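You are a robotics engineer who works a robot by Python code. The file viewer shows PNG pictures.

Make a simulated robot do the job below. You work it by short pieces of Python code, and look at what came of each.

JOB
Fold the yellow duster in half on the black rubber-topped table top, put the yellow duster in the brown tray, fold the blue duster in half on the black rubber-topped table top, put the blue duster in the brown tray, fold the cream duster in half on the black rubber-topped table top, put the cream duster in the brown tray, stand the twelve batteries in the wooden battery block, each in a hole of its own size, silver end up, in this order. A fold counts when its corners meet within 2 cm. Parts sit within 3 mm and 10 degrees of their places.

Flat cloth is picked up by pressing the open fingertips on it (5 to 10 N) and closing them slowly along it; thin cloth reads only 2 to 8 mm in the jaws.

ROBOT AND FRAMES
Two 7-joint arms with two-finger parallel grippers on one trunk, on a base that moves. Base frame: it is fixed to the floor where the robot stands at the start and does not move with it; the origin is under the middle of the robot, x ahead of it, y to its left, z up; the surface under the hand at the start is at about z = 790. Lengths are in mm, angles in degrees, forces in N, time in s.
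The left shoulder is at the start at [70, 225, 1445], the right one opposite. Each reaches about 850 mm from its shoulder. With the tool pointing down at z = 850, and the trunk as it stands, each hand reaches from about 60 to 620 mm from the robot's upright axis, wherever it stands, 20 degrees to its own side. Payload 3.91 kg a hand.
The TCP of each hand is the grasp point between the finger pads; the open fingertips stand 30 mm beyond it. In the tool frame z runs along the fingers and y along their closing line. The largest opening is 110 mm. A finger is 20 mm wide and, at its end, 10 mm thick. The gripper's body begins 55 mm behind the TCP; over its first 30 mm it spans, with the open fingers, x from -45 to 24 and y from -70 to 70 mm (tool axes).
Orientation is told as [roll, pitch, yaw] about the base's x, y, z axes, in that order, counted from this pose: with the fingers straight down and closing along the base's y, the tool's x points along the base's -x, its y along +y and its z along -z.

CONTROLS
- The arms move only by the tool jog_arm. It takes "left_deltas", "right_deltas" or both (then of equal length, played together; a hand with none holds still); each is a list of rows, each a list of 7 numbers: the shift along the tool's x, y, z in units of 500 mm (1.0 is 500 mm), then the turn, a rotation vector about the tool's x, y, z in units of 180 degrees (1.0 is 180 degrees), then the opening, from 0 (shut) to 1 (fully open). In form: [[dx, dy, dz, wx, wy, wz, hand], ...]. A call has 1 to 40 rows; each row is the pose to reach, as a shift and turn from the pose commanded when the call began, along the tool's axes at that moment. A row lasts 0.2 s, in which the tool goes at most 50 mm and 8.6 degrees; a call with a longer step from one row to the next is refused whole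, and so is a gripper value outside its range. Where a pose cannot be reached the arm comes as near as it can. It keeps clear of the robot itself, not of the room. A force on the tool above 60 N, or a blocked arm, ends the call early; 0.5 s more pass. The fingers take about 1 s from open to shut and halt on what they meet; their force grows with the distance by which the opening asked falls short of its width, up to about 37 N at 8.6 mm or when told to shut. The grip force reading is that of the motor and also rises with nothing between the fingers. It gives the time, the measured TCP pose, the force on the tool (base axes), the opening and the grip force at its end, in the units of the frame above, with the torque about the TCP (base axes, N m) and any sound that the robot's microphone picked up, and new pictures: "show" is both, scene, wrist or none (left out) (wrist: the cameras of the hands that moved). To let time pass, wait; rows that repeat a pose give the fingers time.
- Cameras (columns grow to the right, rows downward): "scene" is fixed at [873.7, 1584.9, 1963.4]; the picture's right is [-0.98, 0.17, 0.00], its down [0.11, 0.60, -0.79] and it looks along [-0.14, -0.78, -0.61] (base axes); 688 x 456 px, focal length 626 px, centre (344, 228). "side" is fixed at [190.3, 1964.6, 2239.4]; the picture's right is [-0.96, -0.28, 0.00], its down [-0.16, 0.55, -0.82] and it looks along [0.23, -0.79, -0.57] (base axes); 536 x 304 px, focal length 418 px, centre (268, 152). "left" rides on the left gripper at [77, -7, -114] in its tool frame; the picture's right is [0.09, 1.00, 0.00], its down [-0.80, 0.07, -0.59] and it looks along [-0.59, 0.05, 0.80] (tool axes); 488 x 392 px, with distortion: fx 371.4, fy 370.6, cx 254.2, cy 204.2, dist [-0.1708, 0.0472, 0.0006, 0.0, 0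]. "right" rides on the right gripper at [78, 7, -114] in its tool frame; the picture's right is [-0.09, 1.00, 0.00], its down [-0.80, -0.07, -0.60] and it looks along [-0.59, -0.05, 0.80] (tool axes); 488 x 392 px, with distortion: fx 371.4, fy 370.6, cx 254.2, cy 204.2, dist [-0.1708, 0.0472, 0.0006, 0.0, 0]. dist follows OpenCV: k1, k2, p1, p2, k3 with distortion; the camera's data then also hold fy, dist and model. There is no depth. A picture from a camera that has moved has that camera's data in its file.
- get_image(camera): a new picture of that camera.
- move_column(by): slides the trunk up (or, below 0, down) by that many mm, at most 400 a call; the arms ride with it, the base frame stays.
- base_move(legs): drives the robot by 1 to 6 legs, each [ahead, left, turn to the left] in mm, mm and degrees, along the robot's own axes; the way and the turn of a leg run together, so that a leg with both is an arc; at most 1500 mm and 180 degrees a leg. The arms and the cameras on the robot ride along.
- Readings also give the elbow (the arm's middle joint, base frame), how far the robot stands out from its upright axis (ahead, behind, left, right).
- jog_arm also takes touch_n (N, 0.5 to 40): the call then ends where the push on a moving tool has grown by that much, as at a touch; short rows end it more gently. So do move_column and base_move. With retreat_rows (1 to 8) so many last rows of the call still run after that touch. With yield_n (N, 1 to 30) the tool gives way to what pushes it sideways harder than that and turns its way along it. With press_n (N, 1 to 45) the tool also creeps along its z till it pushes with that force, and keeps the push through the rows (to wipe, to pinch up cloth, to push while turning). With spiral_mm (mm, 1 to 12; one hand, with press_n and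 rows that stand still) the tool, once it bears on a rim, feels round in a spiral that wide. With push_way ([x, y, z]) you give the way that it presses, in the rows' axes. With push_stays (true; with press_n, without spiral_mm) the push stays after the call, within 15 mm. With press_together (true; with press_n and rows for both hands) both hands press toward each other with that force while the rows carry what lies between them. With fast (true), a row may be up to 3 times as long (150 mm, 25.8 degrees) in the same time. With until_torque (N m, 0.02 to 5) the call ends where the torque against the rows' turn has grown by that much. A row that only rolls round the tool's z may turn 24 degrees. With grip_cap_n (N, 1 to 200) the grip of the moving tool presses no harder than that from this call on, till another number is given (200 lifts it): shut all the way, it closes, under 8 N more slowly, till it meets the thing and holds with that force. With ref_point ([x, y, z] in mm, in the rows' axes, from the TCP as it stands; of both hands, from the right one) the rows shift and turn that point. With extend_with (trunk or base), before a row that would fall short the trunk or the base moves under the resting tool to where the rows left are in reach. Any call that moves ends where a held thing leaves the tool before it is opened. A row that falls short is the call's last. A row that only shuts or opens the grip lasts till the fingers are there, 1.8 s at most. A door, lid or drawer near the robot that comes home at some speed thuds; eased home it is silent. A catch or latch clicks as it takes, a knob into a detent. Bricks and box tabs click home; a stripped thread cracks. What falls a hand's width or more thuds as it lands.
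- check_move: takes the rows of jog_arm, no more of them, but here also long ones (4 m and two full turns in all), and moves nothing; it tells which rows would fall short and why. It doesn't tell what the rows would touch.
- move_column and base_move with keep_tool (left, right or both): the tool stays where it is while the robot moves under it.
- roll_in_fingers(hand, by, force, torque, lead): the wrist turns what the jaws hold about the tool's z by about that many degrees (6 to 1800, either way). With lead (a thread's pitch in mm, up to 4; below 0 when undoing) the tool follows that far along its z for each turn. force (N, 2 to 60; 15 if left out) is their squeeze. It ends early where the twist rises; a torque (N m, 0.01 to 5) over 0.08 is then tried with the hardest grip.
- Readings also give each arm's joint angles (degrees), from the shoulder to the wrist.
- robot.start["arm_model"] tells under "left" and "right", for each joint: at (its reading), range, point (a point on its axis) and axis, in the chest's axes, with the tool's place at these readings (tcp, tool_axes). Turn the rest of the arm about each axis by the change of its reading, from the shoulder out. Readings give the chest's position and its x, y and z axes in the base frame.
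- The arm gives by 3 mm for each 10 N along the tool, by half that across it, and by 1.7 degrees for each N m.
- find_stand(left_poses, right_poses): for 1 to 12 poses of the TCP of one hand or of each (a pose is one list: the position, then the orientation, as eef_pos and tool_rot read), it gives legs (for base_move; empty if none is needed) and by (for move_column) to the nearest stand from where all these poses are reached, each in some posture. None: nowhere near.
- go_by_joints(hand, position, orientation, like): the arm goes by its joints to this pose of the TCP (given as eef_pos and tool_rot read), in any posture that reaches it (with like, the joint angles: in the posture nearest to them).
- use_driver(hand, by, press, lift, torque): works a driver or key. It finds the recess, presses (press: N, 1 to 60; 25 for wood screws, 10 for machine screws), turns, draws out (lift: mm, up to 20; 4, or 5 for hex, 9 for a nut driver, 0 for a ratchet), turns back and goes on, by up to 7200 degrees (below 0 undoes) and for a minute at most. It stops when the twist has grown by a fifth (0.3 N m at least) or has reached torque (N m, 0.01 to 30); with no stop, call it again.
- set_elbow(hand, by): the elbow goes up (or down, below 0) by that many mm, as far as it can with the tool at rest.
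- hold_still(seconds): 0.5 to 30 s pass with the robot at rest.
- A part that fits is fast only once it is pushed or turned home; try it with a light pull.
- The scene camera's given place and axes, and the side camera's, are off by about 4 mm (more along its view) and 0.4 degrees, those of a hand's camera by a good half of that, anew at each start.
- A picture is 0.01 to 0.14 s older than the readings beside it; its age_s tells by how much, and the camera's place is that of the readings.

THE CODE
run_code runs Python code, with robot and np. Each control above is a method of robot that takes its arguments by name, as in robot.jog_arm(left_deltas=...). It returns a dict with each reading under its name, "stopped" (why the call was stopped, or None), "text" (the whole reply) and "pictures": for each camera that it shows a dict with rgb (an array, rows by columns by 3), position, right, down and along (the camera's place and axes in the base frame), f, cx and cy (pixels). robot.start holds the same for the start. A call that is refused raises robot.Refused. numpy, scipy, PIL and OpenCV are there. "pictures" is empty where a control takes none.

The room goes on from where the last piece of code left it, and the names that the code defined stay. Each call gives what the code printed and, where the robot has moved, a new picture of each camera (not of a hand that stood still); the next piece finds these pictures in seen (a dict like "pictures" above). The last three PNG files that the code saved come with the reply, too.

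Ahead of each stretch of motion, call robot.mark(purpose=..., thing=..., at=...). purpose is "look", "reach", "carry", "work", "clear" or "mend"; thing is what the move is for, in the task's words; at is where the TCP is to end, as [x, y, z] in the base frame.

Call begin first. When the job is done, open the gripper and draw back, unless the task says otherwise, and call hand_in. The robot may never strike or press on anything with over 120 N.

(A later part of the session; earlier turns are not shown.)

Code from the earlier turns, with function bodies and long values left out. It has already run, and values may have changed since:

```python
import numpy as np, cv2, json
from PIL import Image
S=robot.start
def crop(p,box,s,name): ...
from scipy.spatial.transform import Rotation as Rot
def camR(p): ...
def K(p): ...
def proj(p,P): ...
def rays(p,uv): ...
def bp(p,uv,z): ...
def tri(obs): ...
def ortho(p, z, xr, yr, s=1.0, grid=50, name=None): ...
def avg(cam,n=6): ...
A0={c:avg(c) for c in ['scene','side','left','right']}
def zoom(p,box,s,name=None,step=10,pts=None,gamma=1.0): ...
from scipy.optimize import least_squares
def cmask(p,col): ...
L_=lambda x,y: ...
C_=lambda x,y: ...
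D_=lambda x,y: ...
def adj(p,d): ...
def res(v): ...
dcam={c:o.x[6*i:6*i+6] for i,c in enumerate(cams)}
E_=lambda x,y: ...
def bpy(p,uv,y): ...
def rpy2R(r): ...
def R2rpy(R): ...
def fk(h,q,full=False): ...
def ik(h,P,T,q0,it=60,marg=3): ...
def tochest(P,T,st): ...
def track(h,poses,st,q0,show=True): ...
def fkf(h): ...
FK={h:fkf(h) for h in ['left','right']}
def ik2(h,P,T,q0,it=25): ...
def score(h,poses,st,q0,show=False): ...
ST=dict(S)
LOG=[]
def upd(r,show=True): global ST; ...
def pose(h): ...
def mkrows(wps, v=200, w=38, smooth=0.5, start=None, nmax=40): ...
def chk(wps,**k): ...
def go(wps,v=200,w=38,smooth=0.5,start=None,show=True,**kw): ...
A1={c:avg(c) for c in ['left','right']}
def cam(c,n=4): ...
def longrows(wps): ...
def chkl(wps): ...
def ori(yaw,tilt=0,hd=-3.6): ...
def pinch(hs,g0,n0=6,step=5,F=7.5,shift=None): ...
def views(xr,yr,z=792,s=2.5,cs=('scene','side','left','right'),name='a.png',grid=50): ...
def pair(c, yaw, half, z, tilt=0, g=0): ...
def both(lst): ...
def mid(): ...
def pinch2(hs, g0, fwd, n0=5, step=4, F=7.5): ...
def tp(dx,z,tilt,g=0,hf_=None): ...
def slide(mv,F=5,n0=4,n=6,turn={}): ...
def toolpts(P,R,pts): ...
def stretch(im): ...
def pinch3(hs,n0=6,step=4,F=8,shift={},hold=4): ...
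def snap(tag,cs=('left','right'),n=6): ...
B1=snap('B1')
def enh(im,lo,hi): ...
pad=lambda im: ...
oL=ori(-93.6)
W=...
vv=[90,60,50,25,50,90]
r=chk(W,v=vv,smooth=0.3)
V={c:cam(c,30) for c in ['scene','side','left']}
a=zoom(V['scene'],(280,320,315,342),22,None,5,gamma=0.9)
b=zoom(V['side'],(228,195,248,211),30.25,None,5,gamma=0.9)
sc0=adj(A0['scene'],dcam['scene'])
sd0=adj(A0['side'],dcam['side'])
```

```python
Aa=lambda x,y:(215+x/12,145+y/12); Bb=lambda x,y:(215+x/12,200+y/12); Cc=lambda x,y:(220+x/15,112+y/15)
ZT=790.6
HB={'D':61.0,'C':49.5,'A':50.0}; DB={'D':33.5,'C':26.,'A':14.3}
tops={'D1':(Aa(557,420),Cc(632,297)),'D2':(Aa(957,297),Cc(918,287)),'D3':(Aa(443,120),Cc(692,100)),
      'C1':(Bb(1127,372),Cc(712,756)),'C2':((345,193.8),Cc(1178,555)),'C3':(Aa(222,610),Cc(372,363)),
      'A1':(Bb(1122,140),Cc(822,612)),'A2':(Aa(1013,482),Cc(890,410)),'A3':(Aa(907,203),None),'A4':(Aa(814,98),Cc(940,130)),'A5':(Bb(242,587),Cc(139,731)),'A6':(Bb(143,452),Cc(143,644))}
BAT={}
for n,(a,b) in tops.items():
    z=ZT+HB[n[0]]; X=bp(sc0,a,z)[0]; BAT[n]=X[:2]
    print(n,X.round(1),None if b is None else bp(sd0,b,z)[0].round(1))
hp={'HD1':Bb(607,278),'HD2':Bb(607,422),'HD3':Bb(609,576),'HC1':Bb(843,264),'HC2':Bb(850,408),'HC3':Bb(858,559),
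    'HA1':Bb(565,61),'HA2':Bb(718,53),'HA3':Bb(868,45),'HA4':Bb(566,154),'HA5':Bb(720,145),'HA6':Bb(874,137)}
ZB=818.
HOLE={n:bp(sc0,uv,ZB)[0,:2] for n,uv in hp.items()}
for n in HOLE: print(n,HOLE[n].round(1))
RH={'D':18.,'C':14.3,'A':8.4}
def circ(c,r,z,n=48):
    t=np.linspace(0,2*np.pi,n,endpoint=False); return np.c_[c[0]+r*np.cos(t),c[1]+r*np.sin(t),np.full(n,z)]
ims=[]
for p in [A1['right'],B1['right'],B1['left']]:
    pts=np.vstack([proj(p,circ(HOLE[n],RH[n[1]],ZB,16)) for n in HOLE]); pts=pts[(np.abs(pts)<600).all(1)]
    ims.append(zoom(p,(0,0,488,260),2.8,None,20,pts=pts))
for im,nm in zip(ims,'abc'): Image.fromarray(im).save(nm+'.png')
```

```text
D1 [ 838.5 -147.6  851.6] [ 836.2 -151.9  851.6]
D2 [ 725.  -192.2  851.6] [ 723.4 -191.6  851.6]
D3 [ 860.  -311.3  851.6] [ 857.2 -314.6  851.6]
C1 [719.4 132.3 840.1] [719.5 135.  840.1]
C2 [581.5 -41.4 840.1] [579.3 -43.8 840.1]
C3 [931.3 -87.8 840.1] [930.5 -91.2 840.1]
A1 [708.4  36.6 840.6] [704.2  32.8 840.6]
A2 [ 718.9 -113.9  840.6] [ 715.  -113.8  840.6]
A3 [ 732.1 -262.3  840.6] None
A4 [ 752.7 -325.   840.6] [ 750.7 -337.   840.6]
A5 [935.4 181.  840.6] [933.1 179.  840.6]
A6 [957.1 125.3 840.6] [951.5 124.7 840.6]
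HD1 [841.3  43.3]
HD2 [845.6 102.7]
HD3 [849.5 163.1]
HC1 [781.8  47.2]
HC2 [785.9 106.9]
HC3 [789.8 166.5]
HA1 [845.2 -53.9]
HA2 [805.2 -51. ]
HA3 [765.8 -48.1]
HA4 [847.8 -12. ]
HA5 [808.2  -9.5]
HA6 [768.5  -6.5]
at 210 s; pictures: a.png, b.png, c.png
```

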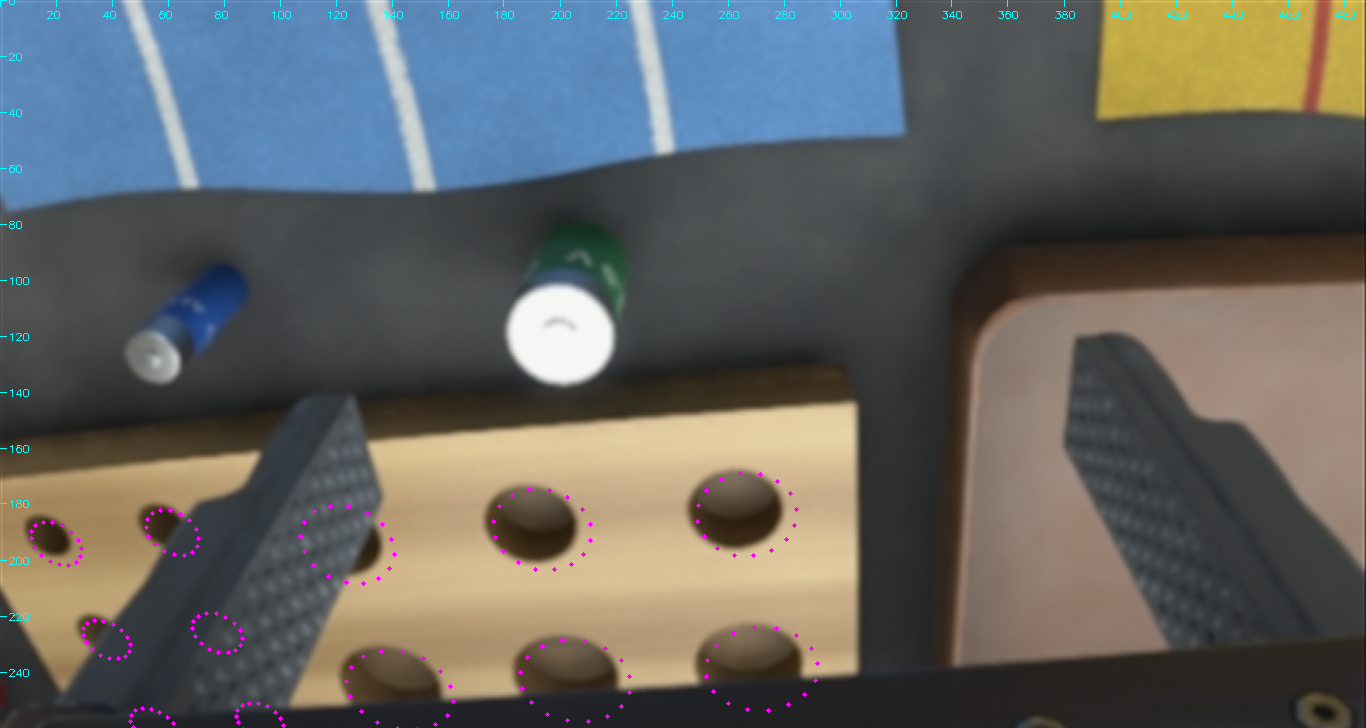

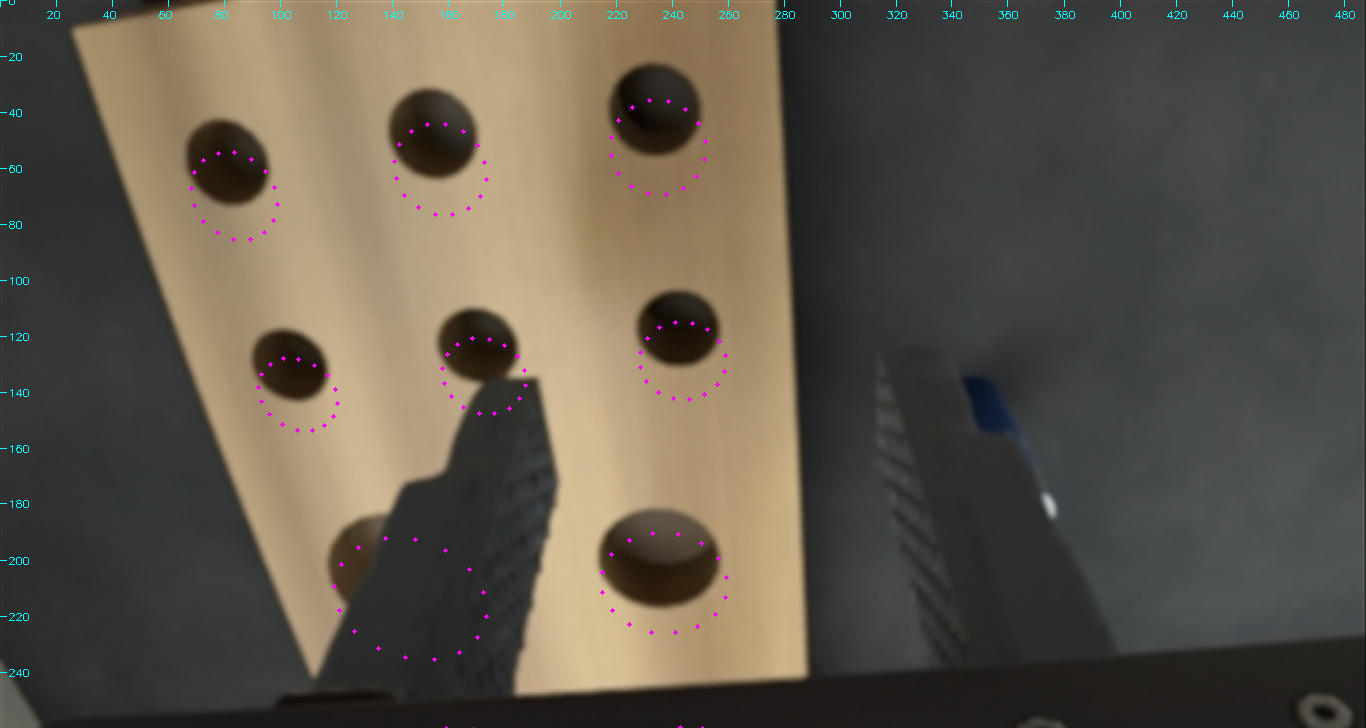

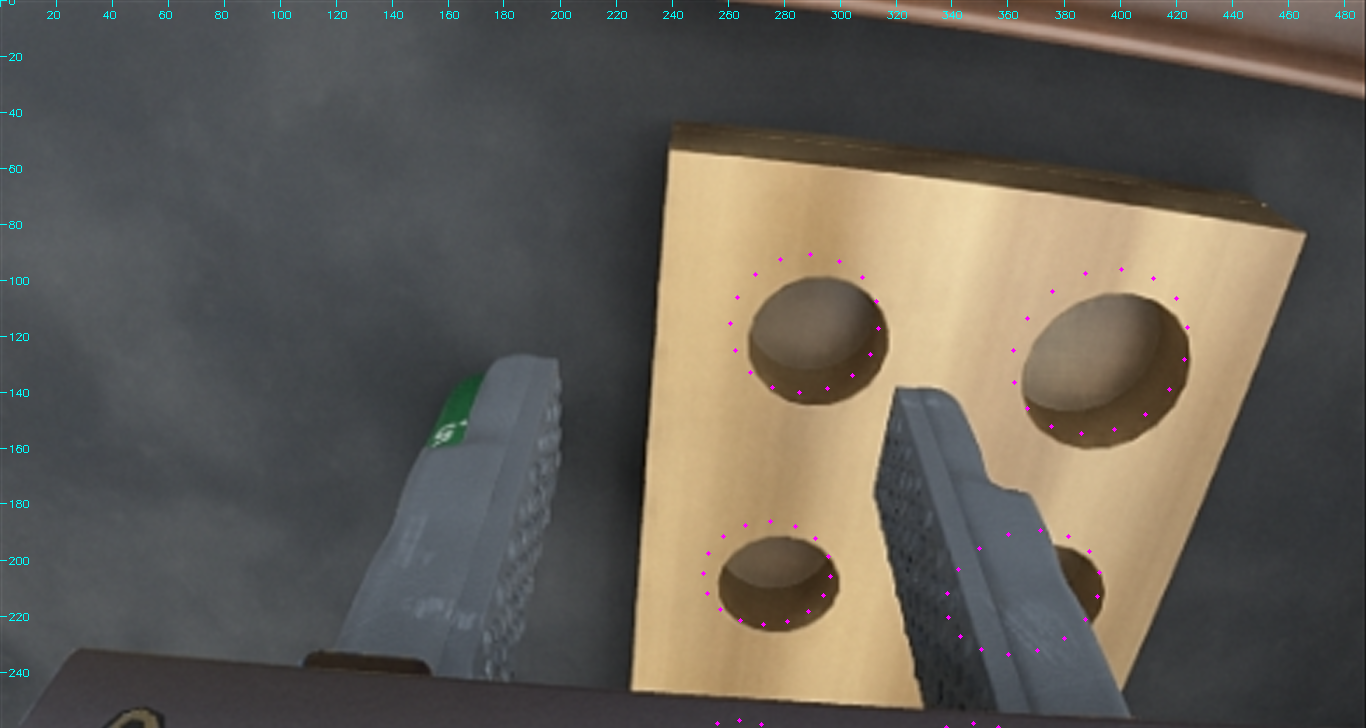

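```python
from scipy.ndimage import map_coordinates, gaussian_filter
A1['right']['tcp']=(np.array(LOG[1]['right_eef_pos']),rpy2R(LOG[1]['right_tool_rot'])); A1['right']['gap']=110
for h in ['left','right']: A0[h]['tcp']=(np.array(S[h+'_eef_pos']),rpy2R(S[h+'_tool_rot'])); A0[h]['gap']=110
MNT={'left':np.zeros(6),'right':np.zeros(6)}
def mnt(p,d,e=None):
    # d: shift and turn in the camera's own axes; e: shift of the whole hand in the base frame
    q=dict(p); R=camR(p); q['position']=p['position']+R@d[:3]+(0 if e is None else e)
    q['right'],q['down'],q['along']=(R@Rot.from_rotvec(np.radians(d[3:])).as_matrix()).T; return q
def fmask(p,h,grow=3):
    P,R=p['tcp']; g=p['gap']/2; m=np.zeros(p['rgb'].shape[:2],np.uint8); q=mnt(p,MNT[h])
    for s in (1,-1):
        for z0,z1,t0,t1 in [(30.5,8,11,12),(12,-55,17,22)]:
            X=[(x,s*y,z) for x in (-10.5,10.5) for z,t in ((z0,t0),(z1,t1)) for y in (g-0.5,g+t)]
            cv2.fillConvexPoly(m,cv2.convexHull(proj(q,toolpts(P,R,X)).astype(np.float32)).astype(np.int32),1)
    X=[(24.5,y,-55) for y in np.linspace(-75,75,15)]; uv=proj(q,toolpts(P,R,X)); uv=np.vstack([uv,[(700,400),(-200,400)]])
    cv2.fillPoly(m,[uv.astype(np.int32)],1)
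    return cv2.dilate(m,np.ones((2*grow+1,2*grow+1),np.uint8))
def hole_edges(p,h,c,r,z,sr=3.0,extra=None):
    q=mnt(p,MNT[h]); im=gaussian_filter(p['rgb'].astype(float),(0.6,0.6,0)); G=im[...,0]*0.6+im[...,1]*0.4; M=fmask(p,h)
    if extra is not None: M=M|extra
    out=[]; rr=np.arange(r-sr,r+sr,0.08)
    for t in np.linspace(0,2*np.pi,64,endpoint=False):
        uv=proj(q,np.c_[c[0]+rr*np.cos(t),c[1]+rr*np.sin(t),np.full(len(rr),z)])
        if (uv<2).any() or (uv[:,0]>485).any() or (uv[:,1]>300).any(): continue
        g=map_coordinates(G,uv.T[::-1],order=3,prefilter=False); d=np.gradient(g); k=d.argmax()
        if k<4 or k>len(rr)-5 or M[int(round(uv[k,1])),int(round(uv[k,0]))]: continue
        dirn=(uv[-1]-uv[0]); dirn/=np.linalg.norm(dirn)
        o=uv[k]+2.5*dirn; i=uv[k]-2.5*dirn
        if (o<0).any() or o[0]>487 or (i<0).any() or i[0]>487: continue
        co=im[int(round(o[1])),int(round(o[0]))]; ci=im[int(round(i[1])),int(round(i[0]))]
        if co[0]<1.2*co[2] or ci[0]>0.85*co[0] or ci[2]>ci[0]+3: continue
        out.append(uv[k])
    return np.array(out).reshape(-1,2)
def fitcirc(q,uv,z,c0,r):
    X=bp(q,uv,z)[:,:2]; o=least_squares(lambda c:np.linalg.norm(X-c,axis=1)-r,c0,loss='soft_l1',f_scale=0.2); return o.x,np.median(np.abs(o.fun)),np.median(o.fun)
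VIEWS=[('right',A1['right']),('right',B1['right']),('left',B1['left'])]
ZB=813.5; HOLE={n:bp(sc0,uv,ZB)[0,:2] for n,uv in hp.items()}; RH={'D':17.6,'C':14.,'A':8.1}
OBS=[]
for i,(h,p) in enumerate(VIEWS):
    for n in HOLE:
        c=HOLE[n]
        for sr in (4.5,3,2):
            uv=hole_edges(p,h,c,RH[n[1]],ZB,sr)
            if len(uv)<22: break
            c,e,dr=fitcirc(mnt(p,MNT[h]),uv,ZB,c,RH[n[1]])
        else:
            OBS.append((i,n,uv)); print(i,n,len(uv),(c-HOLE[n]).round(2),round(e,2),round(dr,2))
```

```text
0 HD1 27 [1.15 1.23] 0.09 -0.08
0 HD2 26 [1.03 1.83] 0.07 -0.03
0 HD3 26 [1.27 1.4 ] 0.05 -0.0
0 HC2 64 [0.46 1.66] 0.42 -0.42
0 HC3 64 [0.77 2.19] 0.37 -0.37
0 HA3 64 [-0.51  1.02] 0.47 -0.47
1 HC1 64 [1.03 2.05] 0.25 -0.25
1 HA1 64 [1.42 0.95] 0.04 -0.04
1 HA2 64 [1.18 0.72] 0.0 -0.0
1 HA3 64 [0.23 0.67] 0.04 -0.04
1 HA4 64 [1.69 1.3 ] 0.08 -0.08
1 HA5 49 [1.07 1.52] 0.07 -0.07
1 HA6 64 [0.57 1.2 ] 0.08 -0.08
2 HD3 64 [ 4.26 -0.6 ] 0.24 0.24
2 HC2 64 [ 3.63 -0.57] 0.09 -0.08
2 HC3 59 [3.75 0.12] 0.08 -0.08
at 210 s; pictures: none, as the robot has not moved
```

```python
FING={'left':[(129.5,124),(133.5,163),(385.5,145),(375,180.5)],'right':[(125.5,141.5),(136.5,177),(384,121),(380.5,158)]}
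HN=list(hp)
def ba(show=True):
    global ZB,HOLE,RH,MNT,EV
    nv=len(VIEWS)
    def unpack(v):
        return {'left':v[:6],'right':v[6:12]},v[12],dict(zip('DCA',v[13:16])),{'left':v[16],'right':v[17]},dict(zip(HN,v[18:42].reshape(12,2))),v[42:].reshape(nv,3)
    def res(v):
        M,zb,rh,bias,H,E=unpack(v); r=[]; qs=[mnt(p,M[h],E[i]) for i,(h,p) in enumerate(VIEWS)]
        for i,n,uv in OBS:
            h=VIEWS[i][0]; X=bp(qs[i],uv[::2],zb); sc_=np.linalg.norm(X-qs[i]['position'],axis=1)/371
            r+=list((np.linalg.norm(X[:,:2]-H[n],axis=1)-rh[n[1]]+bias[h]*sc_)/0.35)
        for h in M:
            P,R=A0[h]['tcp']; T=(bp(mnt(A0[h],M[h]),FING[h],P[2]-30)-P)@R
            r+=[T[:,0].mean()/0.5,T[:,1].mean()/0.15,(T[2:,0].mean()-T[:2,0].mean())/0.3]
            r+=list(M[h][:3]/1.5)+list(M[h][3:]/0.25)+[(bias[h]-(0.1 if h=='left' else 0.3))/0.3]
        r+=list(E.ravel()/0.45)
        for n in HN: r+=list((H[n]-H0[n])/4)
        # the holes lie on straight, evenly spaced lines
        for a,b,c in [('HD1','HD2','HD3'),('HC1','HC2','HC3'),('HA1','HA2','HA3'),('HA4','HA5','HA6')]: r+=list((H[a]+H[c]-2*H[b])/0.2)
        r+=list((H['HD3']-H['HD1']-H['HC3']+H['HC1'])/0.2)+list((H['HA1']-H['HA3']-H['HA4']+H['HA6'])/0.2)
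        return np.array(r)
    v0=np.r_[MNT['left'],MNT['right'],ZB,[RH[k] for k in 'DCA'],0.1,0.3,np.array([HOLE[n] for n in HN]).ravel(),np.zeros(3*nv)]
    o=least_squares(res,v0,loss='soft_l1',f_scale=1.5)
    MNT,ZB,RH,bias,HOLE,EV=unpack(o.x)
    if show:
        sd_=np.sqrt(np.diag(np.linalg.inv(o.jac.T@o.jac)))
        print('mount',{h:MNT[h].round(2) for h in MNT},'ZB %.2f+-%.2f'%(ZB,sd_[12]),{k:round(2*x,2) for k,x in RH.items()},bias); print('view shifts',EV.round(2).tolist())
        print({n:HOLE[n].round(1).tolist() for n in HN},'sd',sd_[18:42].max().round(2))
H0=dict(HOLE); ba()
```

```text
mount {'left': array([-1.09, -1.02, -0.56, -0.01, -0.25,  0.05]), 'right': array([ 0.75,  0.12,  0.87, -0.11, -0.19,  0.  ])} ZB 814.79+-0.82 {'D': np.float64(35.79), 'C': np.float64(28.14), 'A': np.float64(16.66)} {'left': np.float64(0.39171419253848755), 'right': np.float64(0.6771212566508762)}
view shifts [[0.27, -0.09, 0.22], [-0.04, -0.15, -0.24], [-0.37, 0.03, 0.02]]
{'HD1': [842.2, 38.5], 'HD2': [846.4, 98.5], 'HD3': [850.6, 158.4], 'HC1': [782.3, 42.7], 'HC2': [786.5, 102.6], 'HC3': [790.7, 162.7], 'HA1': [845.5, -59.0], 'HA2': [805.5, -56.3], 'HA3': [765.4, -53.5], 'HA4': [848.5, -17.1], 'HA5': [808.5, -14.3], 'HA6': [768.4, -11.5]} sd 0.69
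at 210 s; pictures: none, as the robot has not moved
```

```python
a=zoom(A0['scene'],(195,30,295,175),6.5,None,10); b=zoom(A0['side'],(215,50,305,140),8.5,None,10)
H=max(a.shape[0],b.shape[0]); Image.fromarray(np.hstack([pad(a),pad(b)])).save('a.png')
a=zoom(A0['scene'],(165,145,230,345),5,None,10); b=zoom(A0['side'],(150,100,255,210),9,None,10)
H=max(a.shape[0],b.shape[0]); Image.fromarray(np.hstack([pad(a),pad(b)])).save('b.png')
```

```text
at 210 s; pictures: a.png, b.png
```

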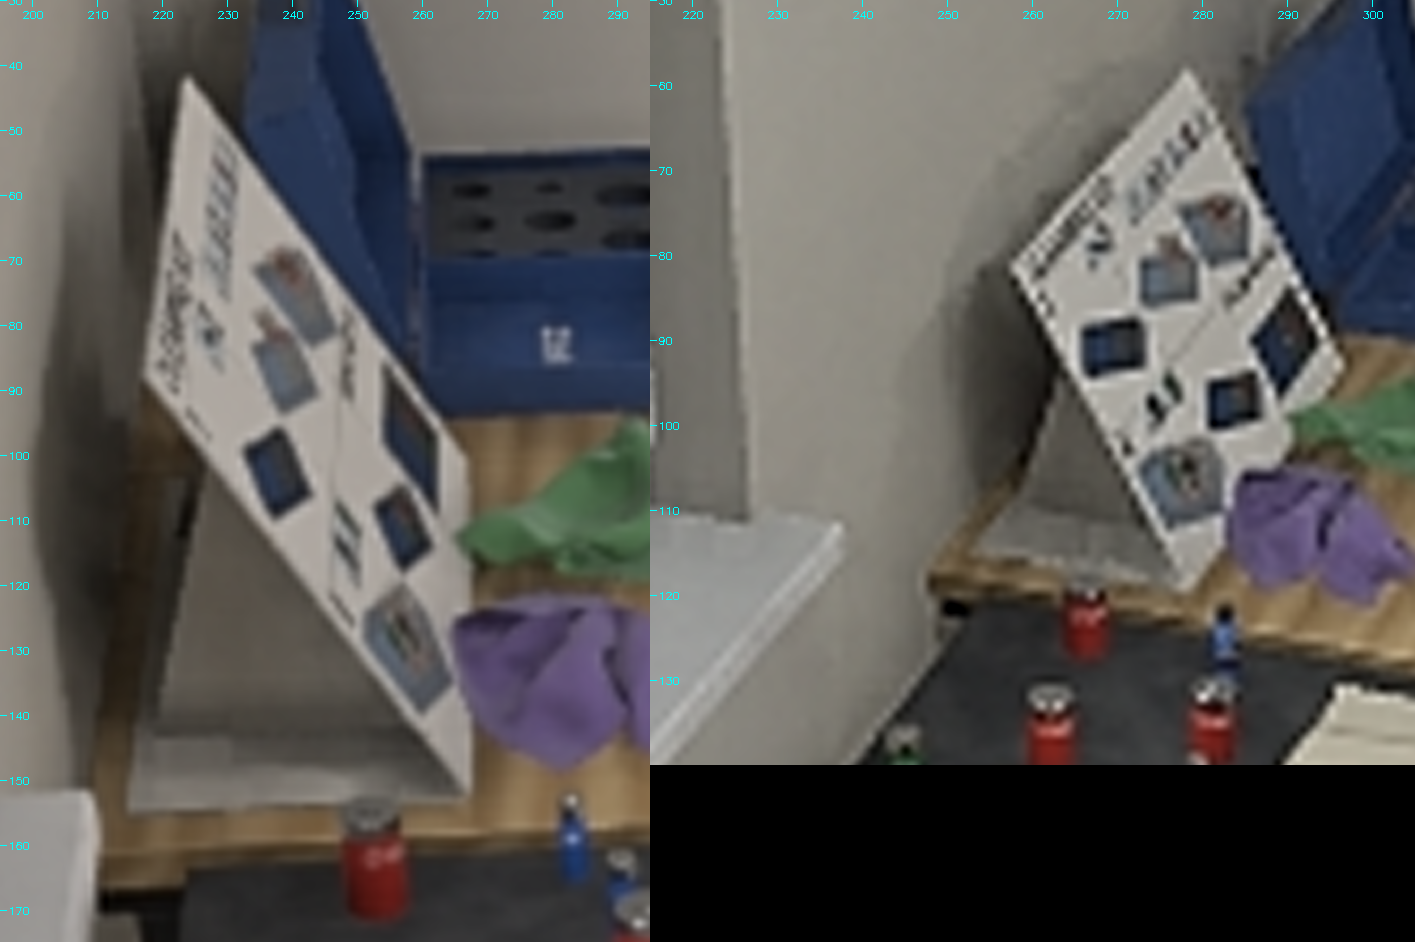

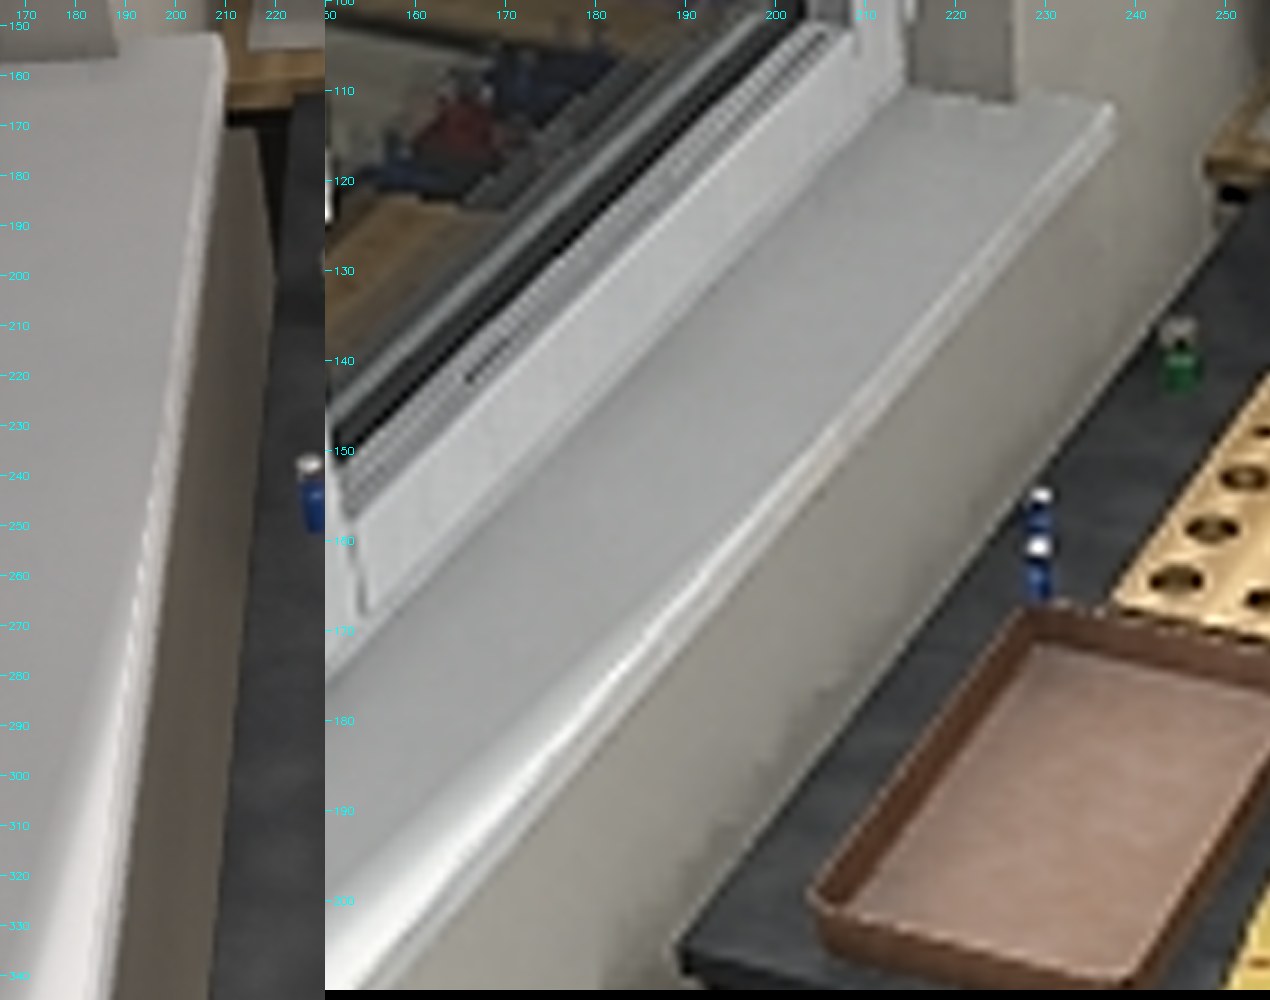

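```python
import inspect
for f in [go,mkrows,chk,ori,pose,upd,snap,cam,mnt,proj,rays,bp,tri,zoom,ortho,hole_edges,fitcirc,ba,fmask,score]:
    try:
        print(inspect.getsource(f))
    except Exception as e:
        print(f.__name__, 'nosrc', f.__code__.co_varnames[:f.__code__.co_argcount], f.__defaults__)
print(BAT); print(HOLE); print(MNT); print(ZB,RH,HB,DB)
print({k:v for k,v in ST.items() if k not in('pictures','text')})
```

```text
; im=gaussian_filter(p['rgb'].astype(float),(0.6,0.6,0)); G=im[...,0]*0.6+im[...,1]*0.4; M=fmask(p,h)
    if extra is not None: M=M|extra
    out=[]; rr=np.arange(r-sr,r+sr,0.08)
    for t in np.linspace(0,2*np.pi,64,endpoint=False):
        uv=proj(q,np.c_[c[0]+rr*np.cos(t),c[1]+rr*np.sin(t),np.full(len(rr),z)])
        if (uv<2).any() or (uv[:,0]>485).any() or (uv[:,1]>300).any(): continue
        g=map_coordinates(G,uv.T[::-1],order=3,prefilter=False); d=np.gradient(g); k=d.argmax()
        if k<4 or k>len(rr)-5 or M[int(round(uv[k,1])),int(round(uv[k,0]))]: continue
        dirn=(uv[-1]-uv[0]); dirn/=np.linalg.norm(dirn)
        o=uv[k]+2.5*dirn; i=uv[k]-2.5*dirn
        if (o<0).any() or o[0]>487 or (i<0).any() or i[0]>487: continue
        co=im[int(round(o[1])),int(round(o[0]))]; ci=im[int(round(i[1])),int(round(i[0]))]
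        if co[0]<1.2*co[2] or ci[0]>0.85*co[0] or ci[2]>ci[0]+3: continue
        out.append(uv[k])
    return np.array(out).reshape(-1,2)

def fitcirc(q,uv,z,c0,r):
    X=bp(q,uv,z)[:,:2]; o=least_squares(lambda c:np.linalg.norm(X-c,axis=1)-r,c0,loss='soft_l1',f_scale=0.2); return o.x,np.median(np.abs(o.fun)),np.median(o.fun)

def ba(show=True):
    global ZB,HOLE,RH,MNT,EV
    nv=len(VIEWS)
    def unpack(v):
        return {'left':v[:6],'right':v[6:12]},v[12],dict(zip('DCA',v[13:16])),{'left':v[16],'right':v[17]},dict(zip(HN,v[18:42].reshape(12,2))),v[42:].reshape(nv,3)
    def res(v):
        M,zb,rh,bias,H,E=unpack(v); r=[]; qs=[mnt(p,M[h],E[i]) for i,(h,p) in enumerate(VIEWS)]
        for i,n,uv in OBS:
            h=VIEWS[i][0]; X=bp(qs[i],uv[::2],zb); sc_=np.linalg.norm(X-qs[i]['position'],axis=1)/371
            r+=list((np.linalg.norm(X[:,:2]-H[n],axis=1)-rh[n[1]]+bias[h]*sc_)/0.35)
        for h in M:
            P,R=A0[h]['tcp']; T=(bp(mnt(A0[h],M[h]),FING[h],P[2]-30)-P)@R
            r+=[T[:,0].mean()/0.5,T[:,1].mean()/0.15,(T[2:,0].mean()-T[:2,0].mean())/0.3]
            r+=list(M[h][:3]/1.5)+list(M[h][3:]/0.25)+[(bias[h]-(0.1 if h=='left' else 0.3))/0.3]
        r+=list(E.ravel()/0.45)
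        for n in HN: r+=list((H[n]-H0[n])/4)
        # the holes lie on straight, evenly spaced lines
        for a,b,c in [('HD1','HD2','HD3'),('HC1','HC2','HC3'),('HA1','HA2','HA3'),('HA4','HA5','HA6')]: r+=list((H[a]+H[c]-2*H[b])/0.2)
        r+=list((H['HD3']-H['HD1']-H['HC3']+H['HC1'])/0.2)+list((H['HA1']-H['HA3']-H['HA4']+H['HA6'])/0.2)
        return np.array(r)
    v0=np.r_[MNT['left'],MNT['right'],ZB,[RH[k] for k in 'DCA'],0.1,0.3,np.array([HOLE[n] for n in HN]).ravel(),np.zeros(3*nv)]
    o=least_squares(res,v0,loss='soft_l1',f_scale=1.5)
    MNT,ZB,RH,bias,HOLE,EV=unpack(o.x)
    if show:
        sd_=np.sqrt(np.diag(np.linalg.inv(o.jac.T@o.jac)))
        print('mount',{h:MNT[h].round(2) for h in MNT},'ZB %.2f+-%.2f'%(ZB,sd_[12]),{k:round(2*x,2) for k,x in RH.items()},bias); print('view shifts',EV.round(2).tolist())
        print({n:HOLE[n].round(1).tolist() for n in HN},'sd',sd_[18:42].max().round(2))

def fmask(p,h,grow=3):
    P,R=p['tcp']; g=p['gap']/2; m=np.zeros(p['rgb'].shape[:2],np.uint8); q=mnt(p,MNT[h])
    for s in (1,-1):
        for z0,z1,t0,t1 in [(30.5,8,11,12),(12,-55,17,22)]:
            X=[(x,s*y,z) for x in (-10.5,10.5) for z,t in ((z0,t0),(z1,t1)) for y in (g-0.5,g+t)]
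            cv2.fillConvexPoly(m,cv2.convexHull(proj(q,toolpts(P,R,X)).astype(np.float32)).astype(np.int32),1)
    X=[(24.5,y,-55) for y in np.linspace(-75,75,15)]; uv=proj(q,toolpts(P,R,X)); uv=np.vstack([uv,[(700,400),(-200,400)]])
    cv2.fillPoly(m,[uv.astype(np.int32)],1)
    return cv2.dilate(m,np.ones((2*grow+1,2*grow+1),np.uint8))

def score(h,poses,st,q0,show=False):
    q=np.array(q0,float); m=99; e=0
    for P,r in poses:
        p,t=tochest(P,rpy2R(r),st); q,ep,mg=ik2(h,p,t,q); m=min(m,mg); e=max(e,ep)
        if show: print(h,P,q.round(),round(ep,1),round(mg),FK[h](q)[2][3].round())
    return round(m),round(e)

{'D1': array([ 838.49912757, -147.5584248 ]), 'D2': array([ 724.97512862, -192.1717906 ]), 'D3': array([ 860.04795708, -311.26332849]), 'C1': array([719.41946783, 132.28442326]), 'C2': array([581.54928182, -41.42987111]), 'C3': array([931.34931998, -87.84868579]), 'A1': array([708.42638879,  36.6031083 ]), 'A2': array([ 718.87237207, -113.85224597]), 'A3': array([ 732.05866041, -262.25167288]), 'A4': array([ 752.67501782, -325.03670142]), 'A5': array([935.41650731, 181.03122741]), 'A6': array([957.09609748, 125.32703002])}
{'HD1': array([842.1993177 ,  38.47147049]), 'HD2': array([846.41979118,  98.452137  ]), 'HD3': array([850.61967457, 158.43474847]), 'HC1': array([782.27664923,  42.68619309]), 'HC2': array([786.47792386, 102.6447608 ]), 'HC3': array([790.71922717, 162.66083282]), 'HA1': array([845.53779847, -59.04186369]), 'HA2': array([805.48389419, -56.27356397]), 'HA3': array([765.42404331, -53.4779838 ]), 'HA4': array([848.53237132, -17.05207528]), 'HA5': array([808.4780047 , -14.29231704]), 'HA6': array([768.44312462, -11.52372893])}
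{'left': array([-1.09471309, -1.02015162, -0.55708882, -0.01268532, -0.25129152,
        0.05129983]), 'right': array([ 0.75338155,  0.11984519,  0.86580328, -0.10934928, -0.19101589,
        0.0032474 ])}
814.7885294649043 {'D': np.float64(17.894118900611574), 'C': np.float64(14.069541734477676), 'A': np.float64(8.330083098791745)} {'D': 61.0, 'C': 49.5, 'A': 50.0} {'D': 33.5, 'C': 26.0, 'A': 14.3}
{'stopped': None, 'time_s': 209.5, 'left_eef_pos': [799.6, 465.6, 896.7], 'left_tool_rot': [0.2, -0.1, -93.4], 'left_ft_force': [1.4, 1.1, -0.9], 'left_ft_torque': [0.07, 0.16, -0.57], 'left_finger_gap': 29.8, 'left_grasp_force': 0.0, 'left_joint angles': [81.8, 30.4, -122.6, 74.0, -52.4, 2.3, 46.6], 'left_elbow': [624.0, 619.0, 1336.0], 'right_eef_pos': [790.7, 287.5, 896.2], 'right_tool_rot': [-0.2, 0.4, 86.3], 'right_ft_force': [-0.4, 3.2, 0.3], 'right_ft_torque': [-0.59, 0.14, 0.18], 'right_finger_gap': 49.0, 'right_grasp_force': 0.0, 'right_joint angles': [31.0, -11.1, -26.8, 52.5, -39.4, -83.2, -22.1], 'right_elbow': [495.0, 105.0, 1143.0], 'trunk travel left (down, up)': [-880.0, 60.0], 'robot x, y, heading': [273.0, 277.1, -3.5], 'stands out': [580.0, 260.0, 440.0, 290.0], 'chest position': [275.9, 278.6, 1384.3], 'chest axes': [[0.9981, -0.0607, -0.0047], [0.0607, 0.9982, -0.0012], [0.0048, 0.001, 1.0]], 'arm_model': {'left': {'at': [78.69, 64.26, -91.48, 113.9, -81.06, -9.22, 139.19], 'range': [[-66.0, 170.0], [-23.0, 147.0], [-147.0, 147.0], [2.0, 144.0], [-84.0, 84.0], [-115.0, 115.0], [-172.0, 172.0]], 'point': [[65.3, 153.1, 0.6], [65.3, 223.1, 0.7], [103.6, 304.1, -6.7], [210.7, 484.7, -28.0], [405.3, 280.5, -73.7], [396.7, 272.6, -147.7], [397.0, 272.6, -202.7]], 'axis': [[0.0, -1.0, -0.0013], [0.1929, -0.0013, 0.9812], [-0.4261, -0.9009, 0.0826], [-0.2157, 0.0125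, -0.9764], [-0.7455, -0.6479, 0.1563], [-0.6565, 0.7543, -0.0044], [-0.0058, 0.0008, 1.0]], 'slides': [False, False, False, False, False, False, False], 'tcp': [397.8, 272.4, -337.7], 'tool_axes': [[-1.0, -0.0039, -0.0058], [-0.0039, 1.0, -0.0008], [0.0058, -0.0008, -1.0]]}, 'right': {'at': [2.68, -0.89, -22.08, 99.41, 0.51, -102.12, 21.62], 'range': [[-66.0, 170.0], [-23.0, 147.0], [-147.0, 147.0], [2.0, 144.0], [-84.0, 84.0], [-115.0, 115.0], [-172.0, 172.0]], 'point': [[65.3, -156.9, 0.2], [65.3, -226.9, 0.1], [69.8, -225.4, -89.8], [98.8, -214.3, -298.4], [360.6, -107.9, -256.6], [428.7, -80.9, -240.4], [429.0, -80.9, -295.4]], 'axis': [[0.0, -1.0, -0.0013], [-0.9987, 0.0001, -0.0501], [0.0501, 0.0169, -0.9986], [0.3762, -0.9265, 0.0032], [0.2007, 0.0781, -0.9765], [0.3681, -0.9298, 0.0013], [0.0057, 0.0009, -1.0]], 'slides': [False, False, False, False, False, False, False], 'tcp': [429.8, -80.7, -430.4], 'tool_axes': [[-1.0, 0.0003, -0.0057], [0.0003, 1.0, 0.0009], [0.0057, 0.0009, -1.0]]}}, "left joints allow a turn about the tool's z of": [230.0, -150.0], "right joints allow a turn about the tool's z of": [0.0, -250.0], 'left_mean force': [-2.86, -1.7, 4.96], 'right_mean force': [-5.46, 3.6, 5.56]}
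at 210 s; pictures: none, as the robot has not moved
```

```python
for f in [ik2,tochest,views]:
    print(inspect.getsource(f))
print(FK)
C0=snap('C0',['scene','side'],6)
from PIL import Image
Image.fromarray(np.clip(C0['scene']['rgb'],0,255).astype(np.uint8)).resize((1376,912),Image.BICUBIC).save('c0.png')
Image.fromarray(np.clip(C0['side']['rgb'],0,255).astype(np.uint8)).resize((1340,760),Image.BICUBIC).save('c1.png')
```

```text
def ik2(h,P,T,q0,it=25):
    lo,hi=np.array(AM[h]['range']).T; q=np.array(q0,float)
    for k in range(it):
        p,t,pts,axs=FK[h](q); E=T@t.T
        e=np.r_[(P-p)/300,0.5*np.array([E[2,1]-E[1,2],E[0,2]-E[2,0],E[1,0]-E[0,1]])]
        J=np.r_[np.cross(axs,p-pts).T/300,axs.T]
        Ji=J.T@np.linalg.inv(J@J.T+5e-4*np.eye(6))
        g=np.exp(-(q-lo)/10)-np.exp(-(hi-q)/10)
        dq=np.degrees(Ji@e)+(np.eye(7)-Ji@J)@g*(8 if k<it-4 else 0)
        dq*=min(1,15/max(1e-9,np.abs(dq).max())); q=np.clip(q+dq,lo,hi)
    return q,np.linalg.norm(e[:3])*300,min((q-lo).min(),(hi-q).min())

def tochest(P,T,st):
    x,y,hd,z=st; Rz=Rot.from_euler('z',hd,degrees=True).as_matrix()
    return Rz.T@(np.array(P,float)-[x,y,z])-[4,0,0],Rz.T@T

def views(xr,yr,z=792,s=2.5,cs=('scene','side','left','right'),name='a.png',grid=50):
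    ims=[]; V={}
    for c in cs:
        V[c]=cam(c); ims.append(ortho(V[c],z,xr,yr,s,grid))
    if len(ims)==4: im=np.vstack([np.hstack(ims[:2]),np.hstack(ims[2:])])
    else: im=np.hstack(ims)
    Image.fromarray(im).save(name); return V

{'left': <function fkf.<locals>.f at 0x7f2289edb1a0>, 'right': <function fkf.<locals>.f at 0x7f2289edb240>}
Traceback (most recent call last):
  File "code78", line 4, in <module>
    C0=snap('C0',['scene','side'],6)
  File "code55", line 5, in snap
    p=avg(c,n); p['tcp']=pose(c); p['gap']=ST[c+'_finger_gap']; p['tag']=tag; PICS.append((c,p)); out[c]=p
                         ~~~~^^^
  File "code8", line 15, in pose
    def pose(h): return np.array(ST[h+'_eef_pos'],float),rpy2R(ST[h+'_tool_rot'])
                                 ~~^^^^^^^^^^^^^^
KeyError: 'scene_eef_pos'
at 210 s; pictures: none, as the robot has not moved
```

```python
C0={c:cam(c,8) for c in ['scene','side']}
Image.fromarray(C0['scene']['rgb']).resize((1376,912),Image.BICUBIC).save('c0.png')
Image.fromarray(C0['side']['rgb']).resize((1340,760),Image.BICUBIC).save('c1.png')
for a,b in [((267.5,152.5),(278,119.5)),((217,88),(257.5,81)),((215,154.5),(252.5,114.5))]:
    print(tri([(sc0,a),(sd0,b)]))
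zoom(sc0,(150,50,420,290),4,'c2.png',step=20);
```

```text
(array([ 802.52503791, -415.25338439,  796.42208472]), [array([-0. , -0.2]), array([-0. ,  0.1])])
(array([ 955.05641621, -451.43201863, 1044.90071617]), [array([-0.1, -0.5]), array([0. , 0.3])])
(array([ 991.21797557, -435.92062295,  794.59360706]), [array([-0.1, -0.3]), array([-0. ,  0.2])])
at 210 s; pictures: c0.png, c1.png, c2.png
```

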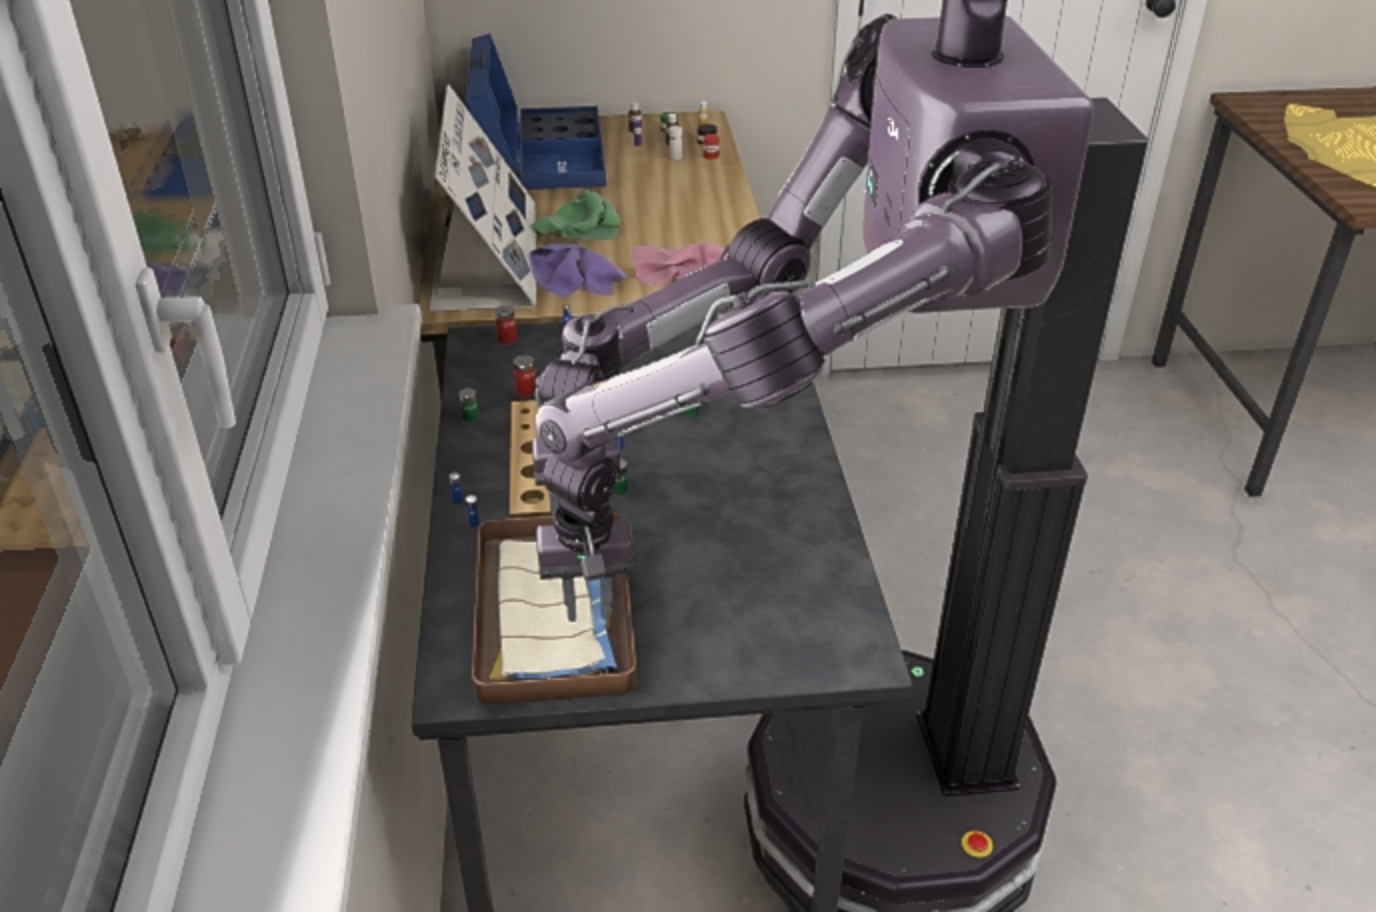

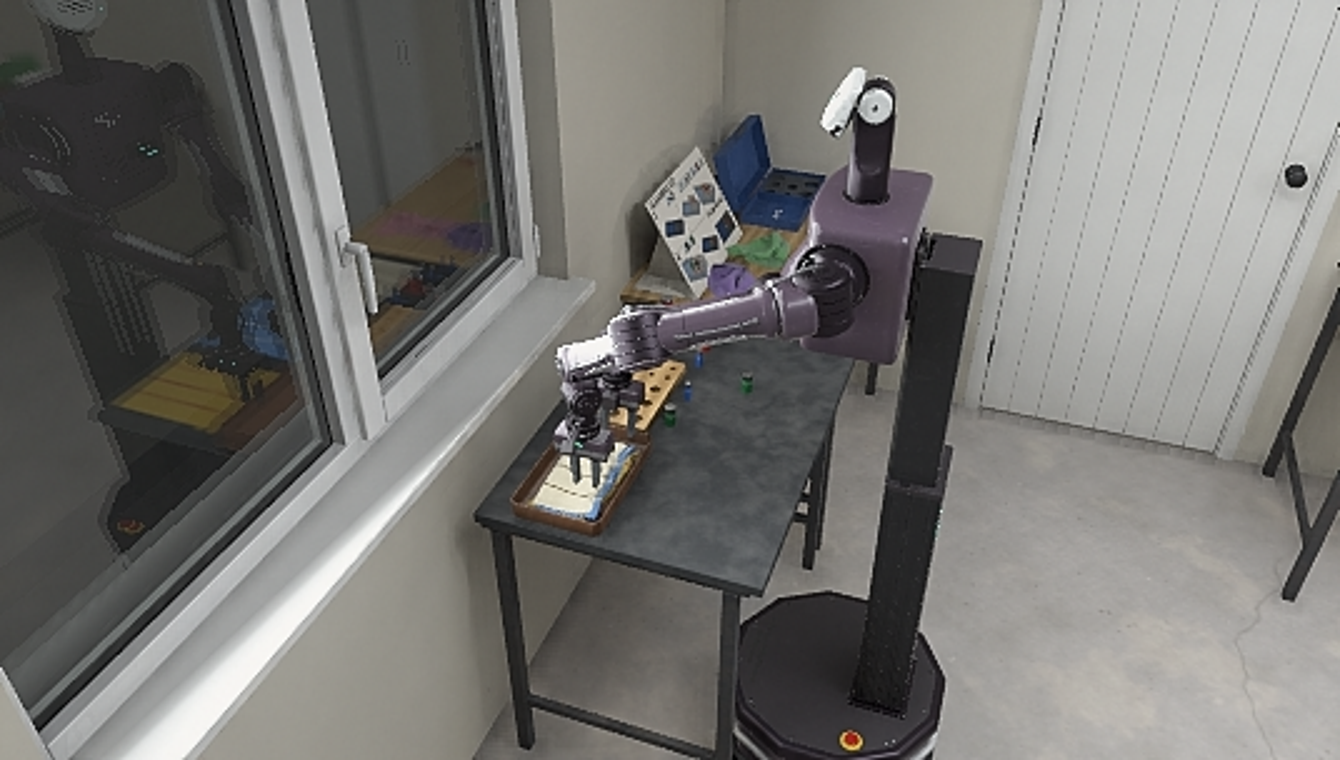

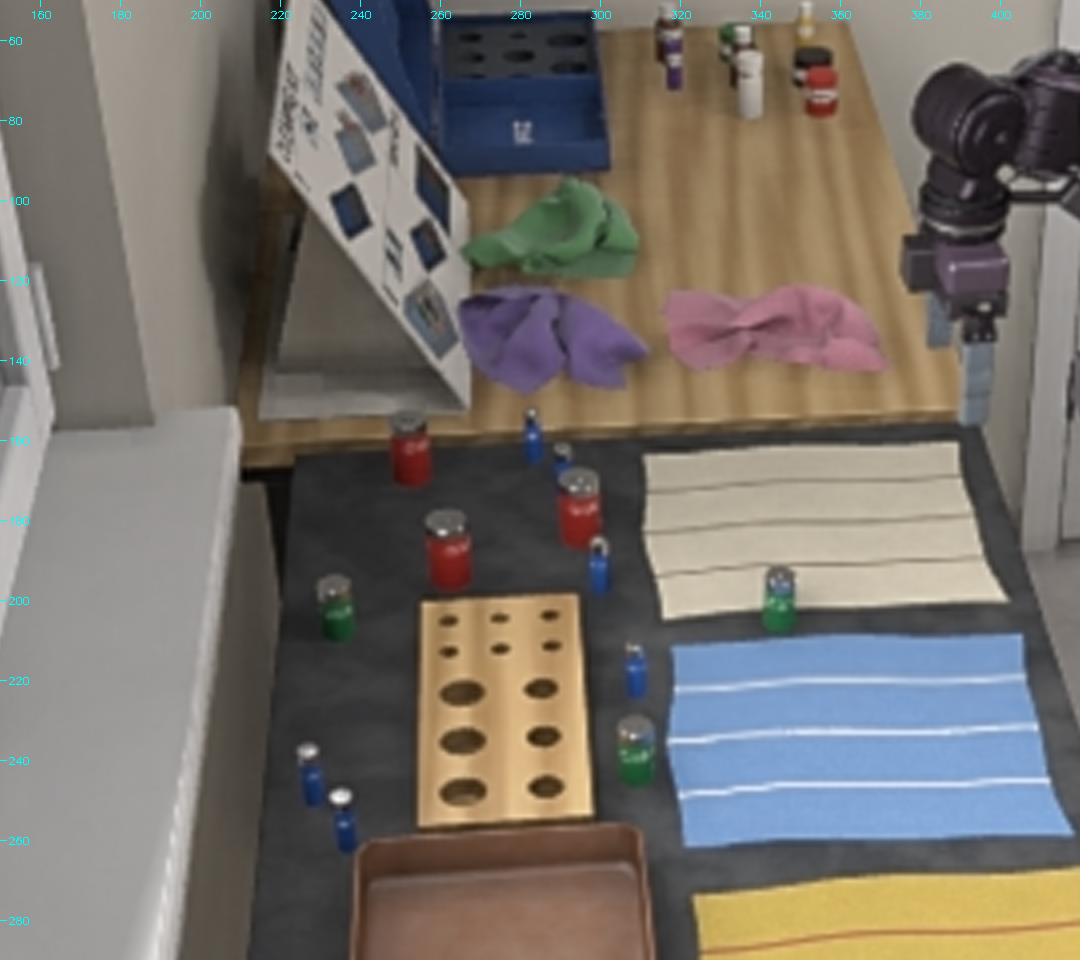

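```python
ASG={'left':[('C1','HC3'),('A5','HA4'),('A6','HA5'),('A1','HA6')],
     'right':[('D1','HD3'),('D2','HD2'),('D3','HD1'),('C3','HC2'),('C2','HC1'),('A4','HA1'),('A3','HA2'),('A2','HA3')]}
def seq(h,tl):
    out=[]
    for b,hn in ASG[h]:
        t=tl(b); r=R2rpy(ori(-3.6,t))
        for c,z in [(BAT[b],930),(BAT[b],853),(HOLE[hn],930),(HOLE[hn],858)]: out.append((np.r_[c,z],r))
    return out
import time
for st in [(260,40,-3.6,1385),(300,40,-3.6,1385),(340,40,-3.6,1385),(300,40,-3.6,1300),(340,40,-3.6,1300),(300,40,-3.6,1230),(340,40,-3.6,1230)]:
    t0=time.time(); res=[]
    for tl in [lambda b:14, lambda b:14 if b in('A5','A6','C3') else 0]:
        res.append([score(h,seq(h,tl),st,ST[h+'_joint angles']) for h in ('left','right')])
    print(st,res,round(time.time()-t0,1))
```

```text
(260, 40, -3.6, 1385) [[(0, 1267), (0, 1227)], [(0, 1269), (0, 1230)]] 0.3
(300, 40, -3.6, 1385) [[(8, 0), (0, 97)], [(8, 0), (0, 1212)]] 0.3
(340, 40, -3.6, 1385) [[(7, 0), (2, 0)], [(8, 0), (0, 102)]] 0.3
(300, 40, -3.6, 1300) [[(0, 0), (2, 0)], [(2, 0), (0, 77)]] 0.3
(340, 40, -3.6, 1300) [[(0, 4), (5, 0)], [(0, 0), (0, 33)]] 0.3
(300, 40, -3.6, 1230) [[(0, 0), (0, 0)], [(0, 0), (0, 74)]] 0.3
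(340, 40, -3.6, 1230) [[(0, 5), (0, 12)], [(0, 0), (0, 39)]] 0.3
at 210 s; pictures: none, as the robot has not moved
```

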